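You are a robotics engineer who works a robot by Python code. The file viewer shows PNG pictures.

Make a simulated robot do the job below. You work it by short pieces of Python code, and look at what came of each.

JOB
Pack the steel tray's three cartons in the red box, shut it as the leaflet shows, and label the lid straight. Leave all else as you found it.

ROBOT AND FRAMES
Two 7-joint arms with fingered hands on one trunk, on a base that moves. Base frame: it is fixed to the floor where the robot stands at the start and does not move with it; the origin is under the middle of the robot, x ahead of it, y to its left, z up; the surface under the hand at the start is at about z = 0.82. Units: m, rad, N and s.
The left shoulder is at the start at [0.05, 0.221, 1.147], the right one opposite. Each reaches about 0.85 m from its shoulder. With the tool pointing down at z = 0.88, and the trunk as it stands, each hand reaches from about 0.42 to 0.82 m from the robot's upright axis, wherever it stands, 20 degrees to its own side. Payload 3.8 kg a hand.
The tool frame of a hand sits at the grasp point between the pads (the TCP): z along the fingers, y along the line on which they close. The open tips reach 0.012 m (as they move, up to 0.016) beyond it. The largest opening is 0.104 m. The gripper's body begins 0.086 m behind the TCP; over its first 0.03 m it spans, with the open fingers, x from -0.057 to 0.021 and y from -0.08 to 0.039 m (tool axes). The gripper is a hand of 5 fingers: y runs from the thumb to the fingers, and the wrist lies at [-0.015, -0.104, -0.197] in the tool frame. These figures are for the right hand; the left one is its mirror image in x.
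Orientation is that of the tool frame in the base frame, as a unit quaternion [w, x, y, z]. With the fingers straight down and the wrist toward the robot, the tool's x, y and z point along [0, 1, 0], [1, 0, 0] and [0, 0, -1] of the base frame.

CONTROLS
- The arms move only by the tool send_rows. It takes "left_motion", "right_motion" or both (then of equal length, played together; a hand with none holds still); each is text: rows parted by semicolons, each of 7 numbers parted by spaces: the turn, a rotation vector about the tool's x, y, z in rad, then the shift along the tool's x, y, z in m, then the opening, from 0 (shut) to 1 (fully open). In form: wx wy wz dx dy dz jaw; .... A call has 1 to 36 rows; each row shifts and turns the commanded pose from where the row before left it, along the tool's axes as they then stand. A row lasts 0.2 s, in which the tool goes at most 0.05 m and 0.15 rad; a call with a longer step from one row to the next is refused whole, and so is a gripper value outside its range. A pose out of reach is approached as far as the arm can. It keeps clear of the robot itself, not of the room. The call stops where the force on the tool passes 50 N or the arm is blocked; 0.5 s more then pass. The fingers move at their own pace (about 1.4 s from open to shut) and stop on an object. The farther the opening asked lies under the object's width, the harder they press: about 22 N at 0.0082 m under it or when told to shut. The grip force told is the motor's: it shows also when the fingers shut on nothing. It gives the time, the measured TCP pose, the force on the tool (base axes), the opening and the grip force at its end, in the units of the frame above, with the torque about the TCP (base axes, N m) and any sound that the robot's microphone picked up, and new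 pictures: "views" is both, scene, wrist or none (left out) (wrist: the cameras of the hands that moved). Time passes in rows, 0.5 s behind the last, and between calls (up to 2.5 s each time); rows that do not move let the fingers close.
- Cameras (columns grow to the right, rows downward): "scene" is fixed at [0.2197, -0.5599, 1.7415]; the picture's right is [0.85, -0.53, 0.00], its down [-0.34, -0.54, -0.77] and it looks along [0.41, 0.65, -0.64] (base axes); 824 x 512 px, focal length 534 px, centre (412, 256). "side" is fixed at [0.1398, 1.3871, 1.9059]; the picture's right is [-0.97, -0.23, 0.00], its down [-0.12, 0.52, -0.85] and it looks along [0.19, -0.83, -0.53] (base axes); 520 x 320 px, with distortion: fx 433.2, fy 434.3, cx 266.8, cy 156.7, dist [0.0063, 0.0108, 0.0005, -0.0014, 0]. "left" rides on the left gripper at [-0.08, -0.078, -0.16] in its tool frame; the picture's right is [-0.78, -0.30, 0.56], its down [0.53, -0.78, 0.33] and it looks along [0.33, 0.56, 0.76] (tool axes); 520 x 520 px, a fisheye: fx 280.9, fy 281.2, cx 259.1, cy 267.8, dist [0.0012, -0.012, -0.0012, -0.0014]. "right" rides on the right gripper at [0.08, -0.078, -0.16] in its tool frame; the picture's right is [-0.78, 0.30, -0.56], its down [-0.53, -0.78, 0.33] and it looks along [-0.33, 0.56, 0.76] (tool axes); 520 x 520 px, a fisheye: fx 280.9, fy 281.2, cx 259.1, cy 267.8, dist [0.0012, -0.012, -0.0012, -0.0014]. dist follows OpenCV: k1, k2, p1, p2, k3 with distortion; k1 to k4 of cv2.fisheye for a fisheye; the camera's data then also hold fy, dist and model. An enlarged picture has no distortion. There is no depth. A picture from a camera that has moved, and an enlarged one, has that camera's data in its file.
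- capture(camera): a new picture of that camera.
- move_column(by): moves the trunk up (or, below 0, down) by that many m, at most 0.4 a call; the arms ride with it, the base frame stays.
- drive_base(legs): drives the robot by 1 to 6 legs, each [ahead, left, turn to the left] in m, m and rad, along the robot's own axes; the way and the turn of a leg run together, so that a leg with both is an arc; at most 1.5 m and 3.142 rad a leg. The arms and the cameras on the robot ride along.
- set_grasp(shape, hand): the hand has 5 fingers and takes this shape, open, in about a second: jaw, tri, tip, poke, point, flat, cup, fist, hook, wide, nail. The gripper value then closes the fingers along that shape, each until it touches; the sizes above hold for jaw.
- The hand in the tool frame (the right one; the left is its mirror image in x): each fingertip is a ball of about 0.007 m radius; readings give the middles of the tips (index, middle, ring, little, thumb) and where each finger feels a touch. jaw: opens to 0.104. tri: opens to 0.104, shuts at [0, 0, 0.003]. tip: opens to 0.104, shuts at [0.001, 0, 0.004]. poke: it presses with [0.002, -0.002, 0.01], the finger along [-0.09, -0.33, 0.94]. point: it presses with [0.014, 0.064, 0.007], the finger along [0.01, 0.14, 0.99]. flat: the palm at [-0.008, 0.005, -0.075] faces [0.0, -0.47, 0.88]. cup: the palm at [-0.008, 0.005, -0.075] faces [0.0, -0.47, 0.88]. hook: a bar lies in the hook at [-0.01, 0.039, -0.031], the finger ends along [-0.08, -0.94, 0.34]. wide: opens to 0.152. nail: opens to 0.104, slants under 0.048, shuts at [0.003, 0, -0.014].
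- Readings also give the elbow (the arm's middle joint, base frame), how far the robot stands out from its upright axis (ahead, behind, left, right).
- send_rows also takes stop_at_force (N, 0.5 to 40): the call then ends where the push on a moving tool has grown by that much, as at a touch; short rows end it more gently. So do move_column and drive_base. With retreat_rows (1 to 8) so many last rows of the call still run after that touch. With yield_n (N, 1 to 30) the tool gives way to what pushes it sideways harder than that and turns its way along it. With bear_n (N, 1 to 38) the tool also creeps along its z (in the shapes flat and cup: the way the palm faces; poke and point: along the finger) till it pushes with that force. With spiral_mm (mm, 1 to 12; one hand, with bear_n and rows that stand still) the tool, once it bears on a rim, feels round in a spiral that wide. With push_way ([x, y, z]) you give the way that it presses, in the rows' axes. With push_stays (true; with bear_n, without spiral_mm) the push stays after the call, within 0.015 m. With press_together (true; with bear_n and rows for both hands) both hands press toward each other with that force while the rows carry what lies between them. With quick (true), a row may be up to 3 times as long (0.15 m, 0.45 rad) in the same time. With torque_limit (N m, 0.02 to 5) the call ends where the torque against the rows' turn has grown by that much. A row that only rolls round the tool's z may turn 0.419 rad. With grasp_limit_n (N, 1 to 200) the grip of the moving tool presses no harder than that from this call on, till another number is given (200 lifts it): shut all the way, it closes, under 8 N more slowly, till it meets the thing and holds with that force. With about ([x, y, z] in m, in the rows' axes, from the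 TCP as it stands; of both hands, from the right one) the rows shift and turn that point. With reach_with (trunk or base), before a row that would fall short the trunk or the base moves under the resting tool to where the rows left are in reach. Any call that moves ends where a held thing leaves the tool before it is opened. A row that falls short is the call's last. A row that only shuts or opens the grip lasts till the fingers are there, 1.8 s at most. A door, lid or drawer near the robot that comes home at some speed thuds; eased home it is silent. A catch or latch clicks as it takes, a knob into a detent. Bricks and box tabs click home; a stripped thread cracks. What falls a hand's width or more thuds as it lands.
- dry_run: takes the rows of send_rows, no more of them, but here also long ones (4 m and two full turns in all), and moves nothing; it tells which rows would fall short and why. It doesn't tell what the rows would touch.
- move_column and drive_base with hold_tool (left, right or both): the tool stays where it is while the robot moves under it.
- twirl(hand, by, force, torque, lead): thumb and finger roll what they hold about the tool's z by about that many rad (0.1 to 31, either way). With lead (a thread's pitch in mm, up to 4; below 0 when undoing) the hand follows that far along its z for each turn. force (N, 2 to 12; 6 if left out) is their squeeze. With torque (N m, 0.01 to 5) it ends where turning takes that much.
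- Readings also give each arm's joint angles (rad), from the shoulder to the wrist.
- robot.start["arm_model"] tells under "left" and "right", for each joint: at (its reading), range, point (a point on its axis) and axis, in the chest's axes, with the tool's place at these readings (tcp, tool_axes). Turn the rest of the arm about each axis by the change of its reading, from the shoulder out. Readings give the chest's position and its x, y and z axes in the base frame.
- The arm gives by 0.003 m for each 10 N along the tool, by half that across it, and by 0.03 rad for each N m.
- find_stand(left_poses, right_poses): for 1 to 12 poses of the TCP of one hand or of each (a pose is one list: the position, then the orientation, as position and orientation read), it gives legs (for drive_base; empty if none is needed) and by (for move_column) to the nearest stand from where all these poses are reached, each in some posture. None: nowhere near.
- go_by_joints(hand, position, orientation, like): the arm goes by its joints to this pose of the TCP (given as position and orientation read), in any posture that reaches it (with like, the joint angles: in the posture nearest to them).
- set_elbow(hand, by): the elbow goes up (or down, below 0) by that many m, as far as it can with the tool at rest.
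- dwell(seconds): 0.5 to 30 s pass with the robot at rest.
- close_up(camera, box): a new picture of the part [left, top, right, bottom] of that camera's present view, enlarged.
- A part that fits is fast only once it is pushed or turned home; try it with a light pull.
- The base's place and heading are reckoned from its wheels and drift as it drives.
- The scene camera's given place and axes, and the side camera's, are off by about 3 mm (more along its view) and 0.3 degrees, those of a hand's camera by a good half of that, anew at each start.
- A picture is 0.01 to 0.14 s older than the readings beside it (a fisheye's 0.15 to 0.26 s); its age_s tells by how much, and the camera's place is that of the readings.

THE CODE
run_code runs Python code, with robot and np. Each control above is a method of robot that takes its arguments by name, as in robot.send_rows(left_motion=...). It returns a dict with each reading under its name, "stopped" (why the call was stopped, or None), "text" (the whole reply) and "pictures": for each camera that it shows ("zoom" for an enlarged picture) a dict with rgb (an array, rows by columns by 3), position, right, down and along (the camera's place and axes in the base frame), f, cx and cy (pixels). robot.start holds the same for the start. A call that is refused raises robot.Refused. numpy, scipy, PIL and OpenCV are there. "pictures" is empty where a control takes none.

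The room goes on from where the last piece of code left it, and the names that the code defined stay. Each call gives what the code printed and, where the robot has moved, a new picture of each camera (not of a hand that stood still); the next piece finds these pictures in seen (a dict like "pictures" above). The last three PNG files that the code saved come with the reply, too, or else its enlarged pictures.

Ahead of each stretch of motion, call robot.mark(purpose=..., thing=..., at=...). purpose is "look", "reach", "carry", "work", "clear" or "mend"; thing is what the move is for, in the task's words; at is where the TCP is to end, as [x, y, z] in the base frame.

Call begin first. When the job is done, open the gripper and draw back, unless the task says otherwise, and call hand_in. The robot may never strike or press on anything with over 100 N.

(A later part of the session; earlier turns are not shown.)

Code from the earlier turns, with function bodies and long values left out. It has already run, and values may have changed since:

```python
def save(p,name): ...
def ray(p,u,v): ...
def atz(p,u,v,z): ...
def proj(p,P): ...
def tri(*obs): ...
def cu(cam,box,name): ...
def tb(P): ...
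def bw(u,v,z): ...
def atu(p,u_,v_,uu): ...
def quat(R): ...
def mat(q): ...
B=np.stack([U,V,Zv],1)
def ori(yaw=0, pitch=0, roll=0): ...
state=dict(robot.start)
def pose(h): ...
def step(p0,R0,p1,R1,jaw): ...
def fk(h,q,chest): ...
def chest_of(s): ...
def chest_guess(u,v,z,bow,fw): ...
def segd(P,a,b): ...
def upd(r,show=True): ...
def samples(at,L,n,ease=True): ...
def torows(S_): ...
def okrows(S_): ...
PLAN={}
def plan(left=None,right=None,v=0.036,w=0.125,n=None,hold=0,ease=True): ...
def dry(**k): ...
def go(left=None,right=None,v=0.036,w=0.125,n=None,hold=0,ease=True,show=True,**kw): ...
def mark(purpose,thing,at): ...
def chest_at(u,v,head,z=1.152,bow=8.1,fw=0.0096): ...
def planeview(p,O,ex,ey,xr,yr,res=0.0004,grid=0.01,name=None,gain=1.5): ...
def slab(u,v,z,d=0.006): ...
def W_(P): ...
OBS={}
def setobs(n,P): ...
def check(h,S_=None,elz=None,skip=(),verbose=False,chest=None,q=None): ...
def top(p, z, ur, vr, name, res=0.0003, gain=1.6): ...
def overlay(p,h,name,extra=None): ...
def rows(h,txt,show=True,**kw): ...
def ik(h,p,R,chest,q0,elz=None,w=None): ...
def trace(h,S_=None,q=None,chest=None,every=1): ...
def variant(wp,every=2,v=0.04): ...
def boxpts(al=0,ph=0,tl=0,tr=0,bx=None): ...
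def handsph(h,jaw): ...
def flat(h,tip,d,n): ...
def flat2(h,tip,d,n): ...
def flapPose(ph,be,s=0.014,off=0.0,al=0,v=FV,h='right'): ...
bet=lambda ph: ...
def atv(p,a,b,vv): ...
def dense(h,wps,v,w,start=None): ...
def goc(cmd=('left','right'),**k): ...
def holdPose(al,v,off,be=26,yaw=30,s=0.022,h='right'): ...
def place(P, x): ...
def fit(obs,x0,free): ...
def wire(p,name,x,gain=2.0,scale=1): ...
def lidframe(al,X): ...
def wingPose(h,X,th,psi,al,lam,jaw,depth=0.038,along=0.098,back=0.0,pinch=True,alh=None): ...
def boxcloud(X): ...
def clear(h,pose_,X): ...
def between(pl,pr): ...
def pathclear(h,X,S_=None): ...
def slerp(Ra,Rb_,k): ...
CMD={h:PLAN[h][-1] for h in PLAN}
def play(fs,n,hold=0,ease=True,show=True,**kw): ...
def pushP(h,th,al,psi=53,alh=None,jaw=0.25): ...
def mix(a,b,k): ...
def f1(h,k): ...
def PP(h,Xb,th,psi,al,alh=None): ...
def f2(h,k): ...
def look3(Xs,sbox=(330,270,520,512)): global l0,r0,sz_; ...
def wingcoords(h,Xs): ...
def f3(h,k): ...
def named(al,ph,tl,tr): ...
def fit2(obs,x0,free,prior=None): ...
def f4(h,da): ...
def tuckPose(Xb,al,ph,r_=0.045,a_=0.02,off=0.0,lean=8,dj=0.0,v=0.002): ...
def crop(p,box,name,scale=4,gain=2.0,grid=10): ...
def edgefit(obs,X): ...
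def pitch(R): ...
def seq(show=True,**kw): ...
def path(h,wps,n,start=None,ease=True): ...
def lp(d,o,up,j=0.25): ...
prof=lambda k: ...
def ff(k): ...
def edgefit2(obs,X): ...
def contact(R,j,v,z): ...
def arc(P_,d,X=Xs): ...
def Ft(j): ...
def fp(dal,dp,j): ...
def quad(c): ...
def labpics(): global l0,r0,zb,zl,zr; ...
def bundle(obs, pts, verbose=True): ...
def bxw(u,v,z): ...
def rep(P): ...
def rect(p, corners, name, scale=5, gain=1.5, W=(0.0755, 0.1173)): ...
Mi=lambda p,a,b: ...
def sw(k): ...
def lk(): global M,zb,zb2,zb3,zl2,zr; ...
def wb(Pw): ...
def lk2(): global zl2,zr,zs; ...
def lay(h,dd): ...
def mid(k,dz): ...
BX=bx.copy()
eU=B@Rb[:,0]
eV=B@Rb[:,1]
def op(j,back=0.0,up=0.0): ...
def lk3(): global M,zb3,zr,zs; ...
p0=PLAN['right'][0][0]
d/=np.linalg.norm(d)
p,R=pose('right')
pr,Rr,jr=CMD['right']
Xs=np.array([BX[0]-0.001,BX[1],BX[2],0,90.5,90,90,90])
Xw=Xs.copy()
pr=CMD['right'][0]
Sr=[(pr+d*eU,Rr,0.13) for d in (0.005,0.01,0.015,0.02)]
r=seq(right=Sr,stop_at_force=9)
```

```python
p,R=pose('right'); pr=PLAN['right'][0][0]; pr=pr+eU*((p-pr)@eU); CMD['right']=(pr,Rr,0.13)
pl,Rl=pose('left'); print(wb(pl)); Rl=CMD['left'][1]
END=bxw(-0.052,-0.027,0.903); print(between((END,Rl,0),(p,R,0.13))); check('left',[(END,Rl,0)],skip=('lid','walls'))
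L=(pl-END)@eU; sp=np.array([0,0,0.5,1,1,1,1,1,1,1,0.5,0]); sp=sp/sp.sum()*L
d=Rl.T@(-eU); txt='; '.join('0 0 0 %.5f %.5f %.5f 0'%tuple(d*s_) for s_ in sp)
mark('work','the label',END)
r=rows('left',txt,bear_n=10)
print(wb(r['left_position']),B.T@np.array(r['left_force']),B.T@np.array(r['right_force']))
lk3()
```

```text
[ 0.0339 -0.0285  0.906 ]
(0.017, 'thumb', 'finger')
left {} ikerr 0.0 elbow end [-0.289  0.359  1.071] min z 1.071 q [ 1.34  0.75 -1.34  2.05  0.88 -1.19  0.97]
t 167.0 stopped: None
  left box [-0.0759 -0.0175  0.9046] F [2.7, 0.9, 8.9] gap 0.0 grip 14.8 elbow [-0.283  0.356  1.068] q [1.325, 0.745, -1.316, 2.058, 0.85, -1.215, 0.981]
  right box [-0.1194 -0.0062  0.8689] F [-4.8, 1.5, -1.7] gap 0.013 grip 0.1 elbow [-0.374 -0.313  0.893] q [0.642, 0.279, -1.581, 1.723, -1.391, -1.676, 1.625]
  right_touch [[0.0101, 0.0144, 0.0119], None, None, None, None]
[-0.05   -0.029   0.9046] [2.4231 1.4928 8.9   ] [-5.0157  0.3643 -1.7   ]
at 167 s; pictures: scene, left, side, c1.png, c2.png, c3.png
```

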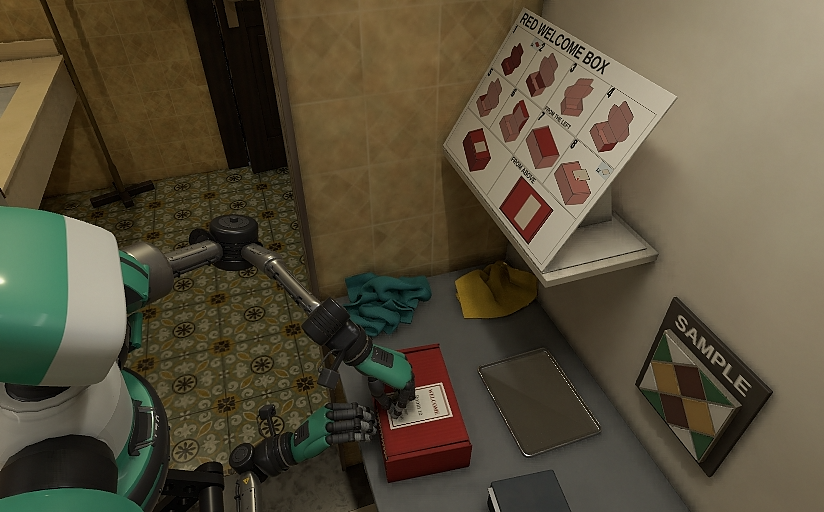

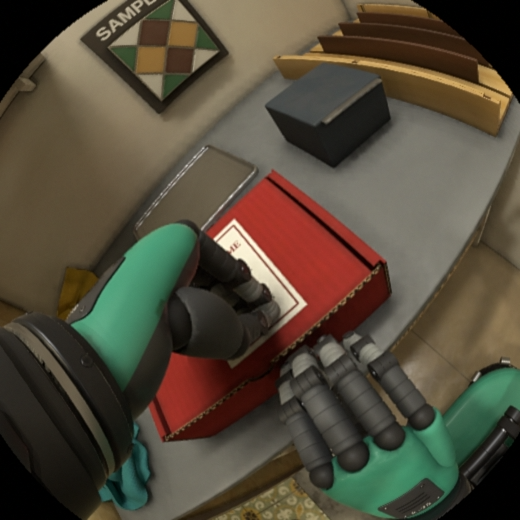

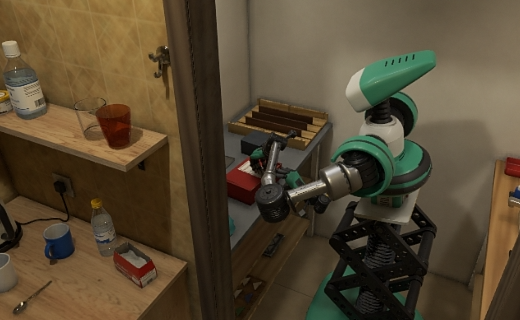

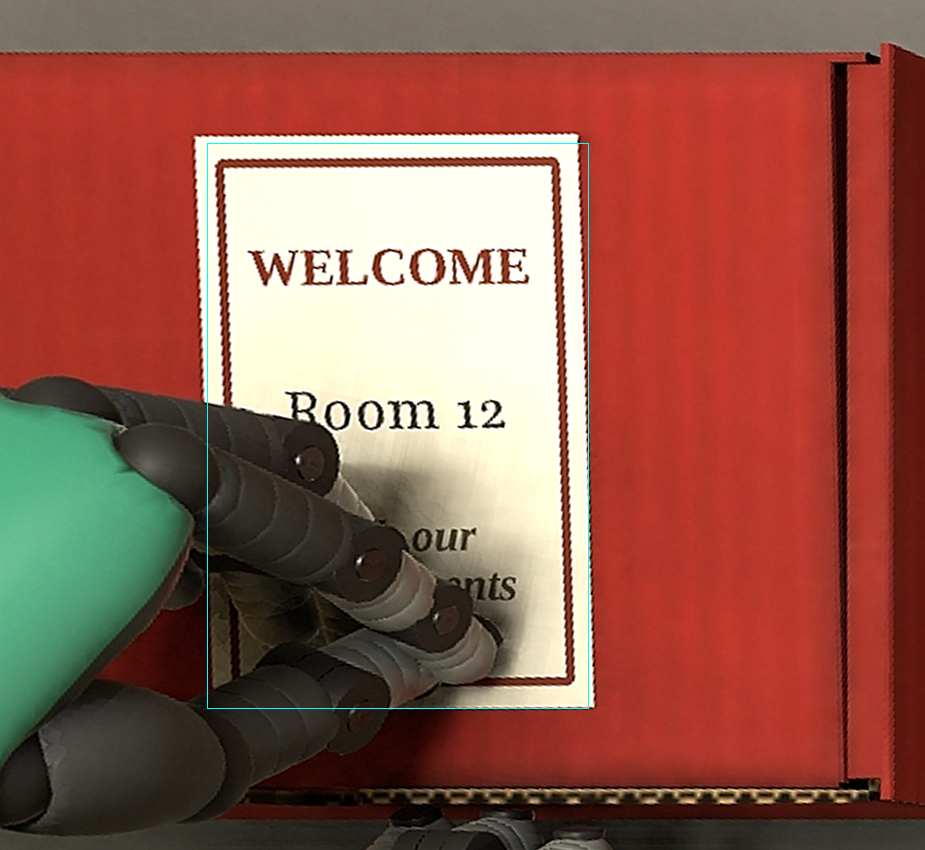

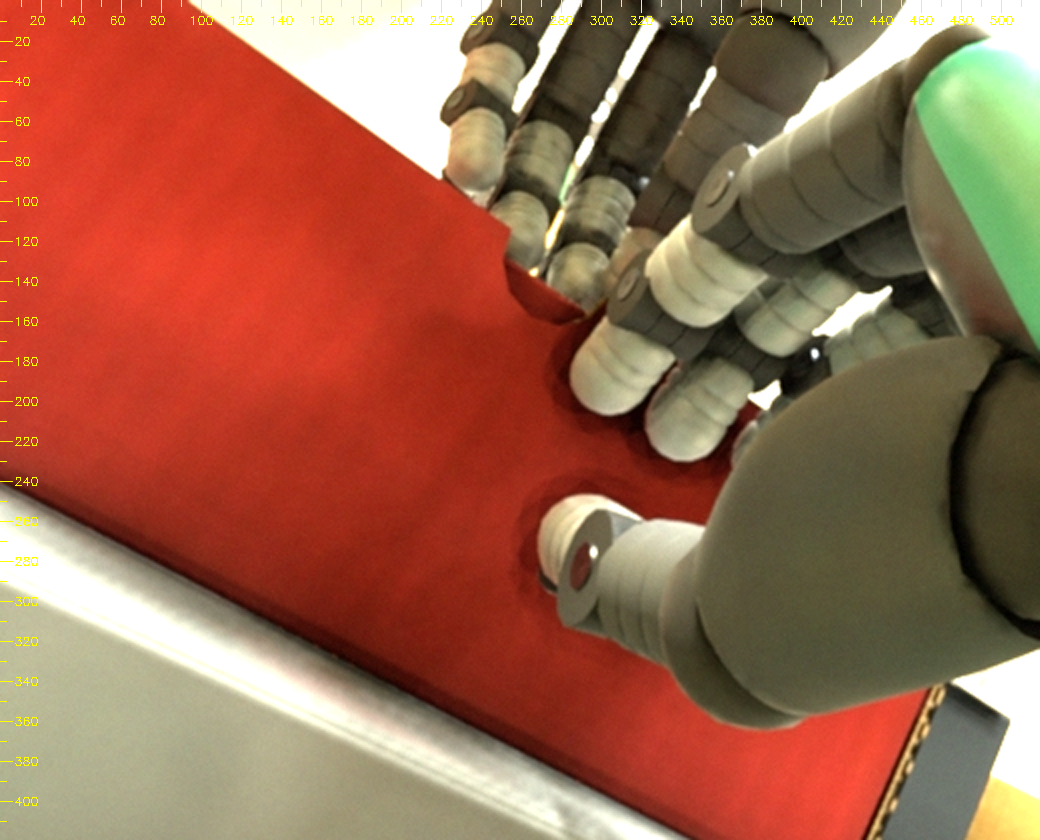

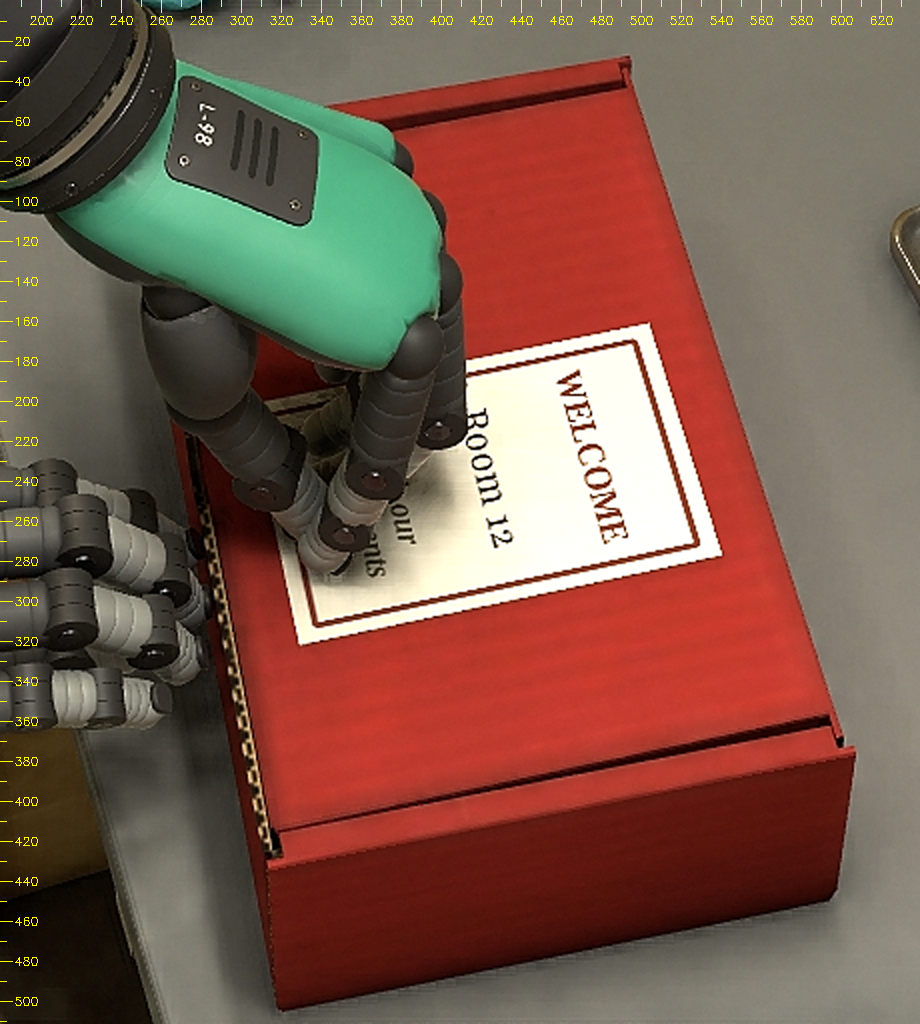

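```python
for h in ('left','right'):
    p,R=pose(h)
    print(h, tb(p), R.round(3).tolist(), 'CMD', tb(CMD[h][0]), CMD[h][2])
print(eU,eV,BX)
```

```text
left [-0.0759 -0.0175  0.9046] [[0.569, 0.821, -0.053], [0.816, -0.571, -0.089], [-0.103, 0.007, -0.995]] CMD [ 0.0058 -0.0252  0.905 ] 0.0
right [-0.1194 -0.0062  0.8689] [[0.362, 0.297, 0.884], [0.932, -0.084, -0.354], [-0.031, 0.951, -0.307]] CMD [-0.1203 -0.0049  0.871 ] 0.13
[ 0.9376 -0.3477  0.    ] [0.3477 0.9376 0.    ] [-0.0227  0.0051 -7.1469  0.0755  0.1172  0.8925]
at 167 s; pictures: none, as the robot has not moved
```

```python
pl,Rl=pose('left'); pr,Rr=pose('right')
CMD['left']=(pl,Rl,0.0); CMD['right']=(pr,Rr,CMD['right'][2])
Z=np.array([0,0,1.0])
def pL(u,v,z): return bw(u,v,z)
L=[(pl+Z*0.004,Rl,0.0),(pl+Z*0.016,Rl,0.0),(pl+Z*0.04,Rl,0.0),(pl+Z*0.068+eV*0.012,Rl,0.1),(pl+Z*0.092+eV*0.04,Rl,0.28),(pl+Z*0.108+eV*0.078,Rl,0.46),(pl+Z*0.117+eV*0.118,Rl,0.64),(pl+Z*0.121+eV*0.152,Rl,0.82),(pl+Z*0.122+eV*0.172,Rl,1.0),(pl+Z*0.122+eV*0.178,Rl,1.0)]
j0=CMD['right'][2]
Rr2=Rr
R_=[(pr-eU*0.004,Rr,j0),(pr-eU*0.014,Rr,j0),(pr-eU*0.028-eV*0.008+Z*0.004,Rr,j0),(pr-eU*0.038-eV*0.028+Z*0.016,Rr,j0),(pr-eU*0.042-eV*0.058+Z*0.038,Rr,0.28),(pr-eU*0.040-eV*0.092+Z*0.064,Rr,0.46),(pr-eU*0.036-eV*0.124+Z*0.09,Rr,0.64),(pr-eU*0.032-eV*0.15+Z*0.112,Rr,0.82),(pr-eU*0.03-eV*0.165+Z*0.125,Rr,1.0),(pr-eU*0.03-eV*0.17+Z*0.129,Rr,1.0)]
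SL=[CMD['left']]+L; SR=[CMD['right']]+R_
print(okrows(SL),okrows(SR))
check('left',SL,skip=('lid','walls')); check('right',SR,skip=('lid','walls'))
print([between(a,b)[0] for a,b in zip(SL,SR)])
print(tb(L[-1][0]),tb(R_[-1][0]))
d=robot.dry_run(left_motion='; '.join(torows(SL)),right_motion='; '.join(torows(SR))); print(d['text'])
print(list(OBS))
```

```text
True True
left {} ikerr 0.0 elbow end [-0.374  0.442  1.127] min z 1.067 q [ 1.44  1.19 -1.05  2.03  1.4  -1.23  0.49]
right {} ikerr 0.0031 elbow end [-0.403 -0.483  0.989] min z 0.892 q [ 0.74  0.95 -1.6   2.51 -1.33 -1.7   1.51]
[0.02, 0.026, 0.039, 0.059, 0.076, 0.104, 0.157, 0.217, 0.262, 0.284, 0.292]
[-0.0538  0.1591  1.0266] [-0.1703 -0.1712  0.9979]
right hand would fall short: row 10 (row 10: joint 4 at its end (1 is at the shoulder); short by 0.003 m and 0.0 rad; the last pose is in reach with the trunk moved by 0.05 m; with reach_with the robot looks for a place from which the rows are in reach)
left fingertips at the last pose, as now bent (base frame): [[0.548, 0.092, 1.018], [0.556, 0.107, 1.017], [0.566, 0.121, 1.018], [0.577, 0.133, 1.029], [0.549, 0.101, 1.02]]
right fingertips at the last pose, as now bent (base frame): [[0.37, -0.194, 1.011], [0.364, -0.21, 1.011], [0.355, -0.223, 1.014], [0.339, -0.234, 1.02], [0.358, -0.197, 0.984]]
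['lid', 'walls', 'stand', 'shelf', 'rack', 'room', 'cloth']
at 167 s; pictures: scene, side
```

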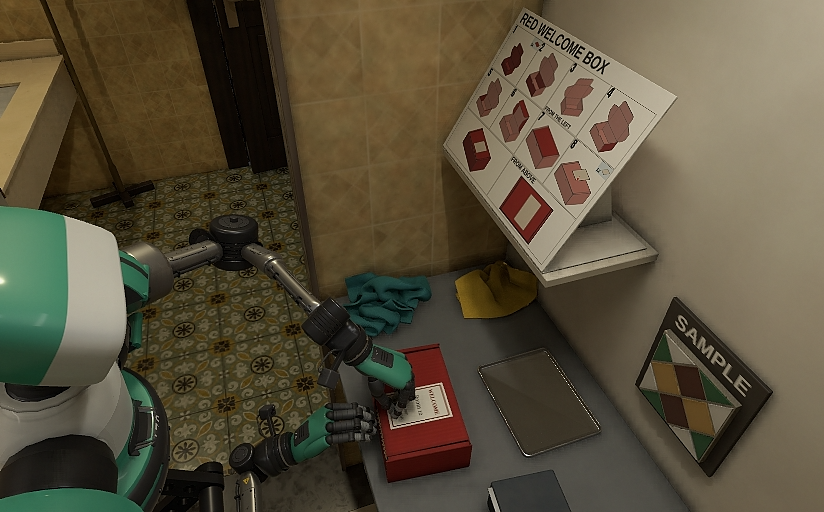

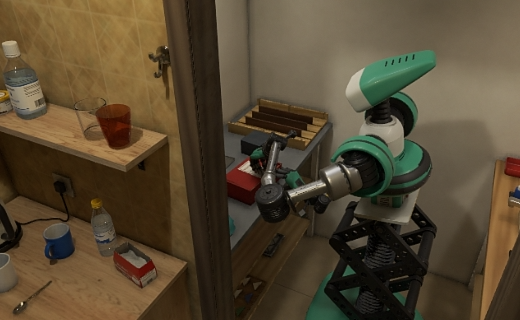

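```python
R_=[(pr-eU*0.004,Rr,j0),(pr-eU*0.013,Rr,j0),(pr-eU*0.024-eV*0.008+Z*0.005,Rr,j0),(pr-eU*0.031-eV*0.028+Z*0.018,Rr,j0),(pr-eU*0.032-eV*0.058+Z*0.040,Rr,0.28),(pr-eU*0.028-eV*0.092+Z*0.064,Rr,0.46),(pr-eU*0.021-eV*0.127+Z*0.087,Rr,0.64),(pr-eU*0.013-eV*0.158+Z*0.105,Rr,0.82),(pr-eU*0.007-eV*0.178+Z*0.115,Rr,1.0),(pr-eU*0.005-eV*0.185+Z*0.118,Rr,1.0)]
SR=[CMD['right']]+R_
check('right',SR,skip=('lid','walls')); print(okrows(SR),[between(a,b)[0] for a,b in zip(SL,SR)],tb(R_[-1][0]))
d=robot.dry_run(left_motion='; '.join(torows(SL)),right_motion='; '.join(torows(SR))); print(d['text'])
if 'fall short' not in d['text'] or 'no row' in d['text'].lower():
    mark('clear','red box with its label',L[-1][0])
    r=seq(left=L,right=R_)
    print(r['text'][:1500])
```

```text
right {} ikerr 0.0 elbow end [-0.415 -0.496  1.001] min z 0.892 q [ 0.71  1.03 -1.52  2.48 -1.29 -1.63  1.61]
True [0.02, 0.026, 0.038, 0.055, 0.07, 0.098, 0.154, 0.214, 0.271, 0.3, 0.31] [-0.1474 -0.1892  0.9869]
every row is in reach
left fingertips at the last pose, as now bent (base frame): [[0.548, 0.092, 1.018], [0.556, 0.107, 1.017], [0.566, 0.121, 1.018], [0.577, 0.133, 1.029], [0.549, 0.101, 1.02]]
right fingertips at the last pose, as now bent (base frame): [[0.388, -0.216, 1.0], [0.382, -0.232, 1.0], [0.373, -0.246, 1.003], [0.357, -0.257, 1.009], [0.376, -0.219, 0.973]]
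t 170.1 stopped: None
  left box [-0.0525  0.1589  1.0211] F [0.4, 0.0, -0.3] gap 0.0959 grip 0.1 elbow [-0.371  0.438  1.122] q [1.417, 1.18, -1.033, 2.028, 1.389, -1.239, 0.489]
  right box [-0.1438 -0.1902  0.9862] F [0.0, -0.2, 0.1] gap 0.1028 grip 0.0 elbow [-0.414 -0.496  0.999] q [0.696, 1.031, -1.504, 2.478, -1.285, -1.621, 1.606]
left err [ 0.0013 -0.0002 -0.0055] F box [ 0.4  0.1 -0.3]
right err [ 0.0036 -0.001  -0.0007] F box [ 0.  -0.2  0.1]
t: 170.1
left_position: [0.5487, 0.0987, 1.0211]
left_orientation: [0.022, 0.885, 0.463, -0.047]
left_force: [0.4, 0.0, -0.3]
left_moment: [0.02, 0.0, 0.0]
left_finger_gap: 0.0959
left_gripper_force: 0.1
left_shape: jaw
left_fingertips: [[-0.0057, 0.0586, 0.0031], [0.0103, 0.0582, 0.004], [0.0288, 0.0586, -0.0001], [0.0432, 0.0568, -0.0196], [-0.0002, -0.059, 0.0005]]
left_joint angles: [1.417, 1.18, -1.033, 2.028, 1.389, -1.239, 0.489]
left_elbow: [0.3021, 0.4436, 1.1215]
right_position: [0.3801, -0.2203, 0.9862]
right_orientation: [0.493, 0.662, 0.464, 0.321]
right_force: [0.0, -0.2, 0.1]
right_moment: [0.03, 0.0, -0.01]
right_finger_gap: 0.1028
right_gripper_force: 0.0
right_shape: jaw
right_fingertips: [[0.0058, 0.0565, 0.0032], [-0.0103, 0.0599, 0.004], [-0.0279, 0.0589, -0.0002], [-0.0433, 0.057, -0.019], [-0.0007, -0.06, 0.002]]
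right_joint angles: [0.696, 1.031, -1.504, 2.478, -1.285, -1.621, 1.606]
right_elbow: [0.0476, -0.4566, 0.9993]
left joints allow a turn about the tool's z of: [2.967, -2.967]
right joints allow a turn about the tool's z of: [2.443, -0.175]
trunk travel left (down, up): [-0.226, 0.23]
robot x, y, heading: [0.0113, 0.0232, -0.235]
stands out: [0.583, 0.327, 0.556, 0.511]
chest position: [0.0215, 0.019, 1.1531]
chest axes: [[0.9628, -0.2315, -0.1395], [0.2338, 0.9723, 0.0], [0.1357, -0.0326, 0.9902]]
at 170 s; pictures: scene, right, left, side
```

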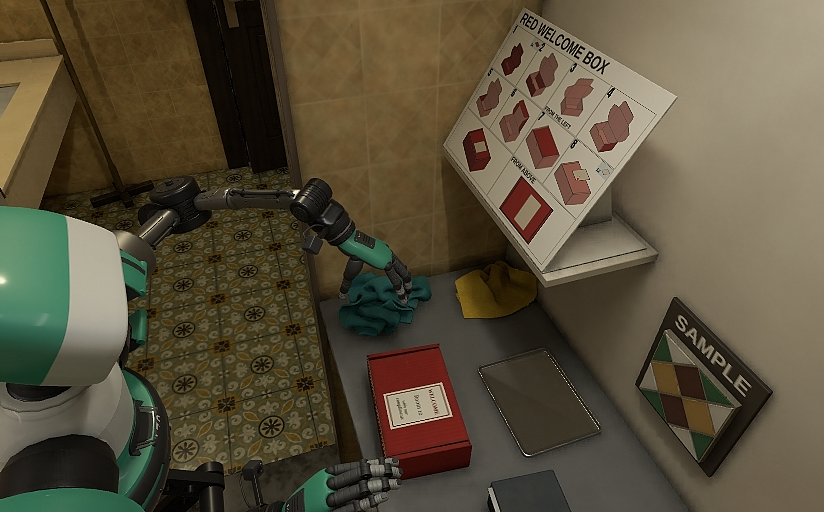

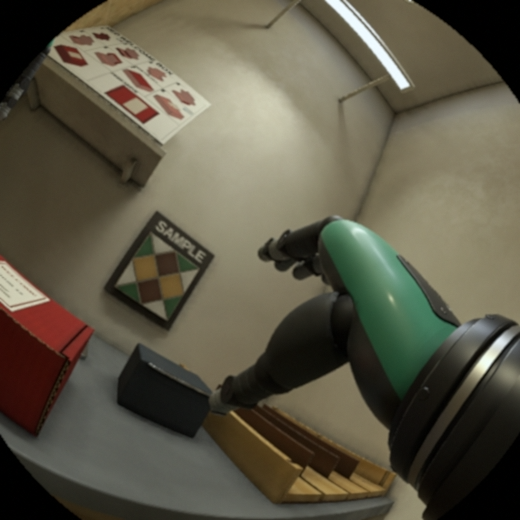

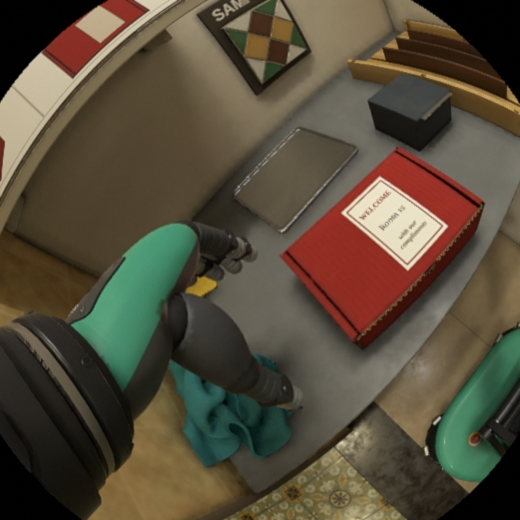

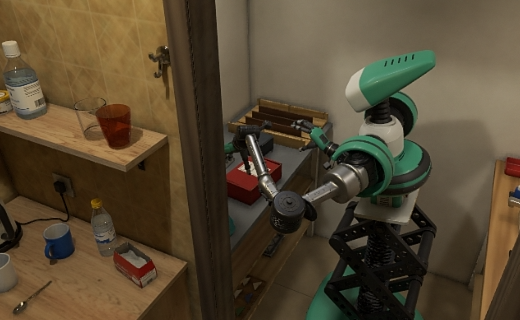

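```python
zs=cu('scene',[340,335,490,485],'e1')
zl=cu('left',[270,135,500,365],'e2')
zr=cu('right',[0,240,200,440],'e3')
```

```text
Traceback (most recent call last):
  File "code164", line 1, in <module>
    zs=cu('scene',[340,335,490,485],'e1')
  File "code4", line 4, in cu
    r=robot.close_up(camera=cam,box=box); z=r['pictures']['zoom']; Z[name]=z; save(z,name+'.png'); return z
                                                                   ~^^^^^^
IndexError: only integers, slices (`:`), ellipsis (`...`), numpy.newaxis (`None`) and integer or boolean arrays are valid indices
at 172 s; pictures: 454_zoom.png
```

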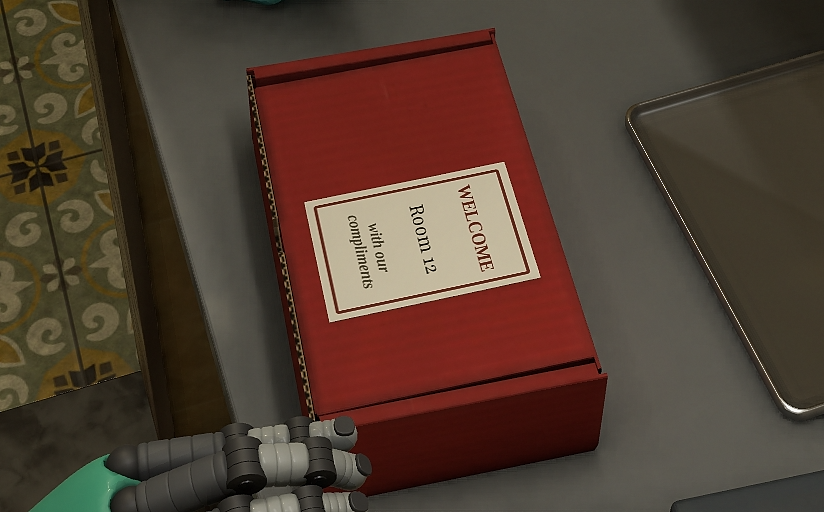

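```python
Zup=Z; Z={}
zl=cu('left',[270,135,500,365],'e2')
zr=cu('right',[0,240,200,440],'e3')
zk=cu('scene',[440,0,690,285],'e4')
```

```text
at 176 s; pictures: e2.png, e3.png, e4.png
```

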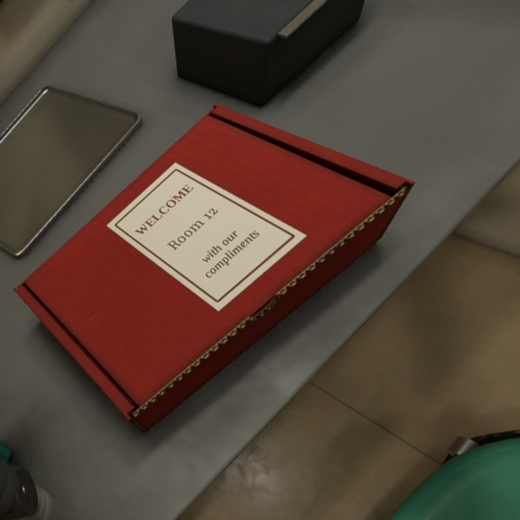

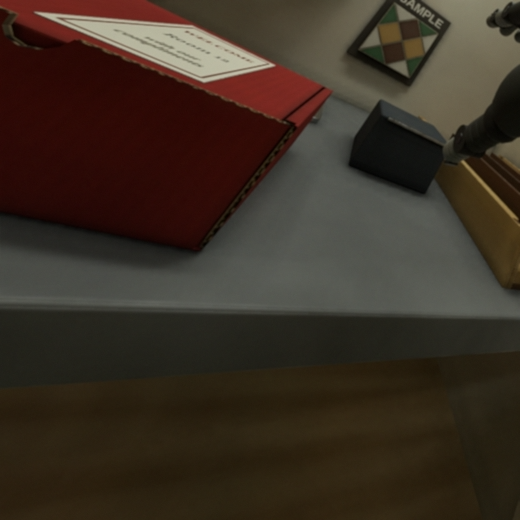

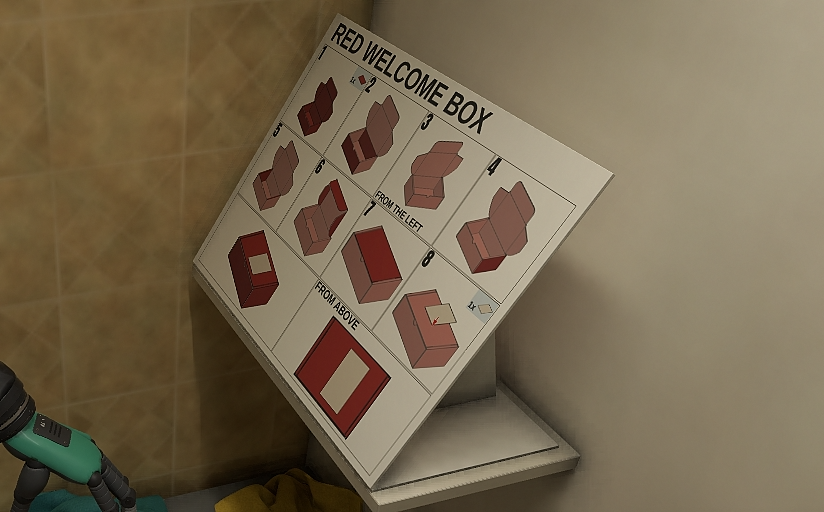

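```python
import cv2
from PIL import Image
z=cu('scene',[355,335,485,485],'tmp')
img=z['rgb']
def ray(z,x,y):
    d=np.array(z['along'])+np.array(z['right'])*(x-z['cx'])/z['f']+np.array(z['down'])*(y-z['cy'])/z['f']; return np.array(z['position']),d
def proj(z,P):
    Q=P-np.array(z['position']); w=Q@np.array(z['along']); return z['cx']+z['f']*(Q@np.array(z['right']))/w, z['cy']+z['f']*(Q@np.array(z['down']))/w
us=np.arange(0.1,-0.1,-0.00025); vs=np.arange(0.145,-0.145,-0.00025)
c0=bxw(0,0,0.893); a=bxw(1,0,0.893)-c0; b=bxw(0,1,0.893)-c0
P=c0+us[:,None,None]*a+vs[None,:,None]*b
mx,my=proj(z,P)
T=cv2.remap(np.ascontiguousarray(img),mx.astype(np.float32),my.astype(np.float32),cv2.INTER_CUBIC)
m=((T[...,1]>120)&(T[...,0]>140)).astype(np.uint8); m=cv2.morphologyEx(m,cv2.MORPH_CLOSE,np.ones((5,5),np.uint8))
cs,_=cv2.findContours(m,cv2.RETR_EXTERNAL,cv2.CHAIN_APPROX_NONE); c=max(cs,key=cv2.contourArea); rc=cv2.minAreaRect(c)
print('label centre u,v',0.1-rc[0][1]*0.00025,0.145-rc[0][0]*0.00025,'size',np.array(rc[1])*0.25,'ang',rc[2])
red=(T[...,0].astype(int)-T[...,1]>40)
xs=np.arange(200,960,10); ys=[np.argmax(red[:,x]) for x in xs]; k=np.polyfit(xs,ys,1); print('rear edge slope deg',np.degrees(np.arctan(k[0])),'u',0.1-np.polyval(k,580)*0.00025)
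Image.fromarray(np.clip(T*1.4,0,255).astype(np.uint8)).save('f1.png')
s0=robot.start['pictures']['scene']['rgb']; s1=robot.capture(camera='scene')['pictures']['scene']['rgb']
Image.fromarray(np.vstack([s0,s1])).save('f2.png')
d0=robot.start['pictures']['side']['rgb']; d1=robot.capture(camera='side')['pictures']['side']['rgb']
Image.fromarray(np.vstack([d0,d1])).resize((1040,1280),Image.LANCZOS).save('f3.png')
```

```text
label centre u,v -0.0004625701904296814 -0.014410095214843766 size [116.9392  76.9116] ang 88.15238952636719
rear edge slope deg -0.22738041658856445 u 0.07342272385509228
at 180 s; pictures: f1.png, f2.png, f3.png
```

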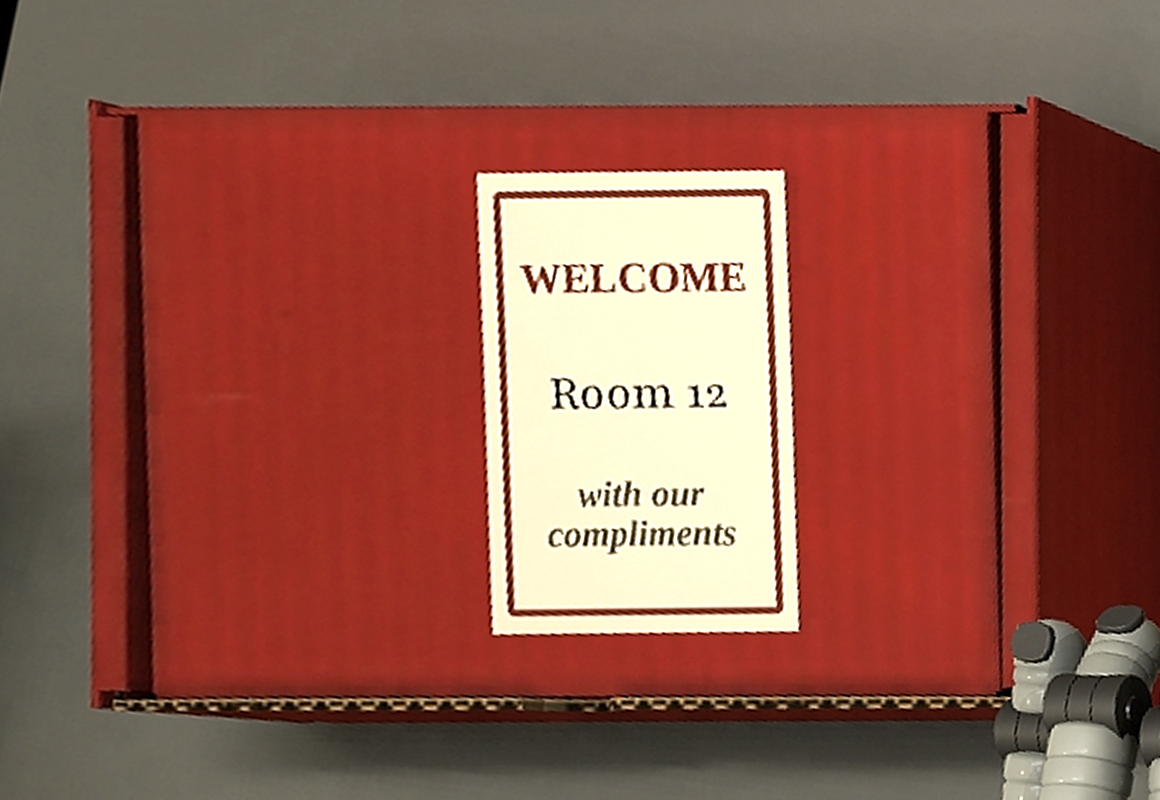

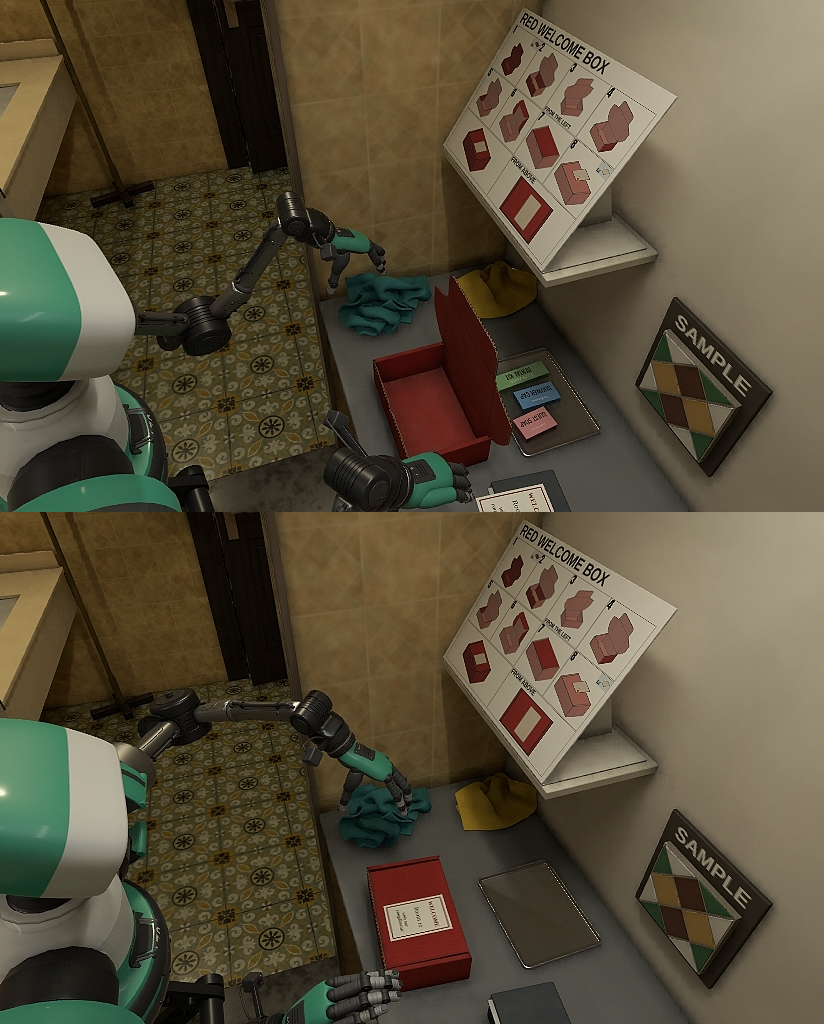

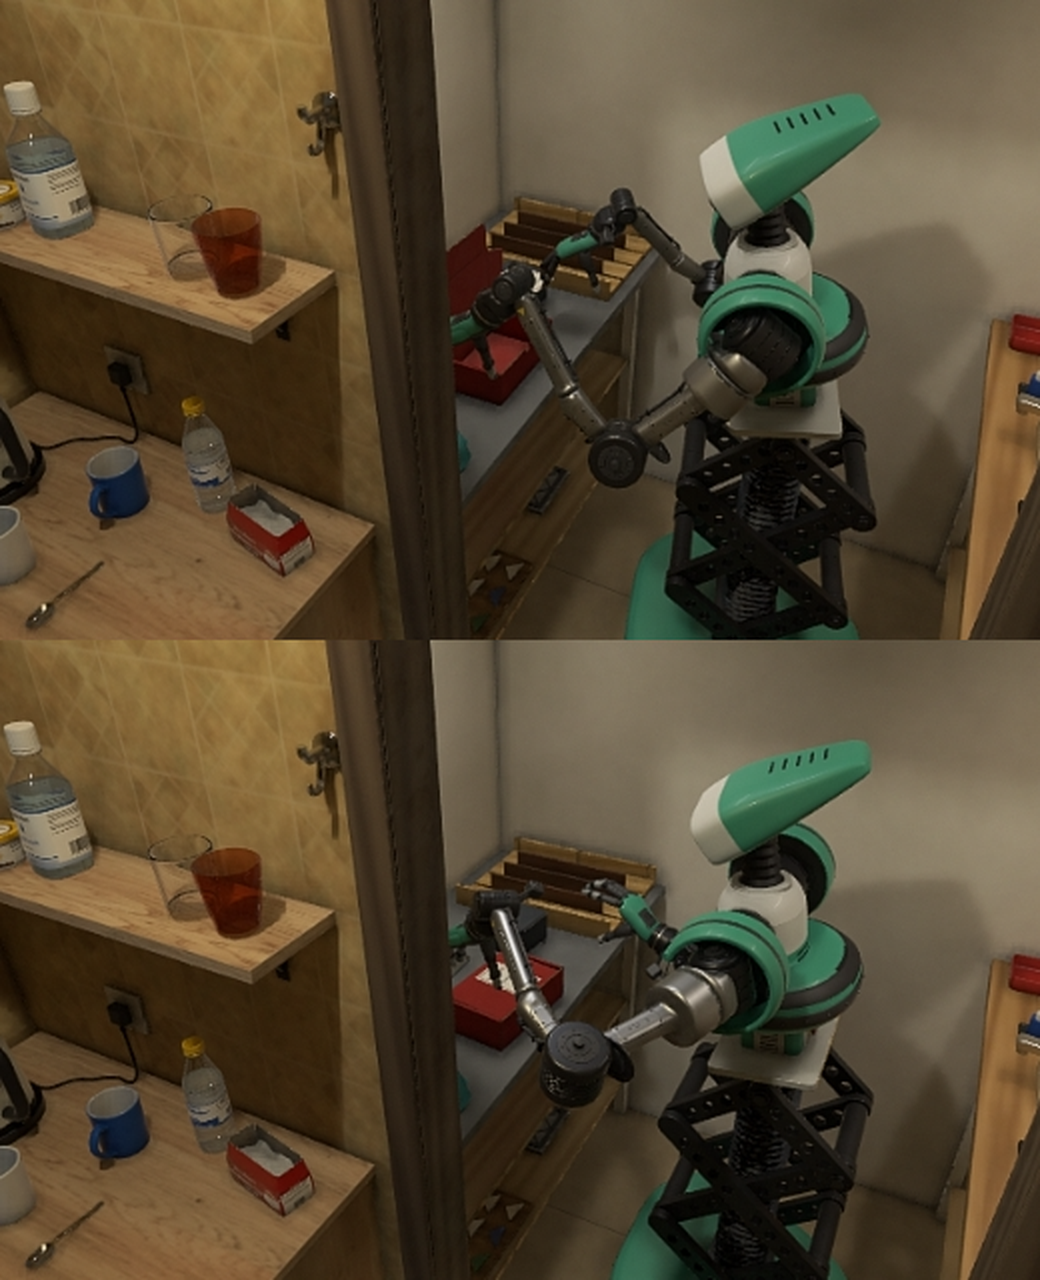

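```python
zA=cu('scene',[365,340,475,480],'tmp'); zB=cu('left',[275,140,495,360],'tmp'); 
def corners(z,thr=None):
    I=z['rgb'].astype(int); g=I[...,1]
    m=((g>(thr or 125))&(I[...,0]>=g)&(I[...,0]-I[...,2]>15)).astype(np.uint8); m=cv2.morphologyEx(m,cv2.MORPH_CLOSE,np.ones((3,3),np.uint8))
    cs,_=cv2.findContours(m,cv2.RETR_EXTERNAL,cv2.CHAIN_APPROX_NONE); c=max(cs,key=cv2.contourArea)[:,0].astype(float)
    q=cv2.approxPolyDP(cv2.convexHull(c.astype(np.float32)),8,True)[:,0]; assert len(q)==4,q
    Ls=[]
    for i in range(4):
        a,b=q[i],q[(i+1)%4]; t=(b-a)/np.linalg.norm(b-a); n=np.array([-t[1],t[0]]); s=(c-a)@t/np.linalg.norm(b-a); k=(abs((c-a)@n)<4)&(s>0.08)&(s<0.92)
        vx,vy,x0,y0=cv2.fitLine(c[k].astype(np.float32),cv2.DIST_HUBER,0,.01,.01).ravel(); Ls.append(np.cross([x0,y0,1],[x0+vx,y0+vy,1]))
    out=[np.cross(Ls[i-1],Ls[i]) for i in range(4)]; return np.array([o[:2]/o[2] for o in out])
def onz(z,xy,h):
    o,d=ray(z,*xy); return o+d*(h-o[2])/d[2]
def order(z,C):
    P=np.array([wb(onz(z,c,0.89)) for c in C]); m=P.mean(0); key=[(p[0]>m[0],p[1]>m[1]) for p in P]
    return np.array([C[key.index(k)] for k in [(True,True),(True,False),(False,False),(False,True)]])
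CA=order(zA,corners(zA)); CB=order(zB,corners(zB,105))
def tri2(za,a,zb,b):
    o1,d1=ray(za,*a); o2,d2=ray(zb,*b); t=np.linalg.lstsq(np.array([d1,-d2]).T,o2-o1,rcond=None)[0]; p,q=o1+t[0]*d1,o2+t[1]*d2; return (p+q)/2,np.linalg.norm(p-q)
for a,b in zip(CA,CB):
    p,e=tri2(zA,a,zB,b); print(np.round(wb(p),4),round(e,4))
crop(zA,(200,0,620,512),'g1',2,gain=1.6,grid=10)
z2=cu('left',[320,290,400,370],'tmp'); Image.fromarray(np.clip(z2['rgb']*2.0,0,255).astype(np.uint8)).resize((900,900),Image.LANCZOS).save('g2.png')
z3=cu('right',[0,280,110,390],'tmp'); Image.fromarray(np.clip(z3['rgb']*2.4,0,255).astype(np.uint8)).resize((900,900),Image.LANCZOS).save('g3.png')
```

```text
[0.0544 0.0206 0.899 ] 0.0018
[ 0.0553 -0.0543  0.8979] 0.0021
[-0.0576 -0.0548  0.8937] 0.0004
[-0.0582  0.0201  0.895 ] 0.0002
at 185 s; pictures: g2.png, tmp.png, g3.png
```

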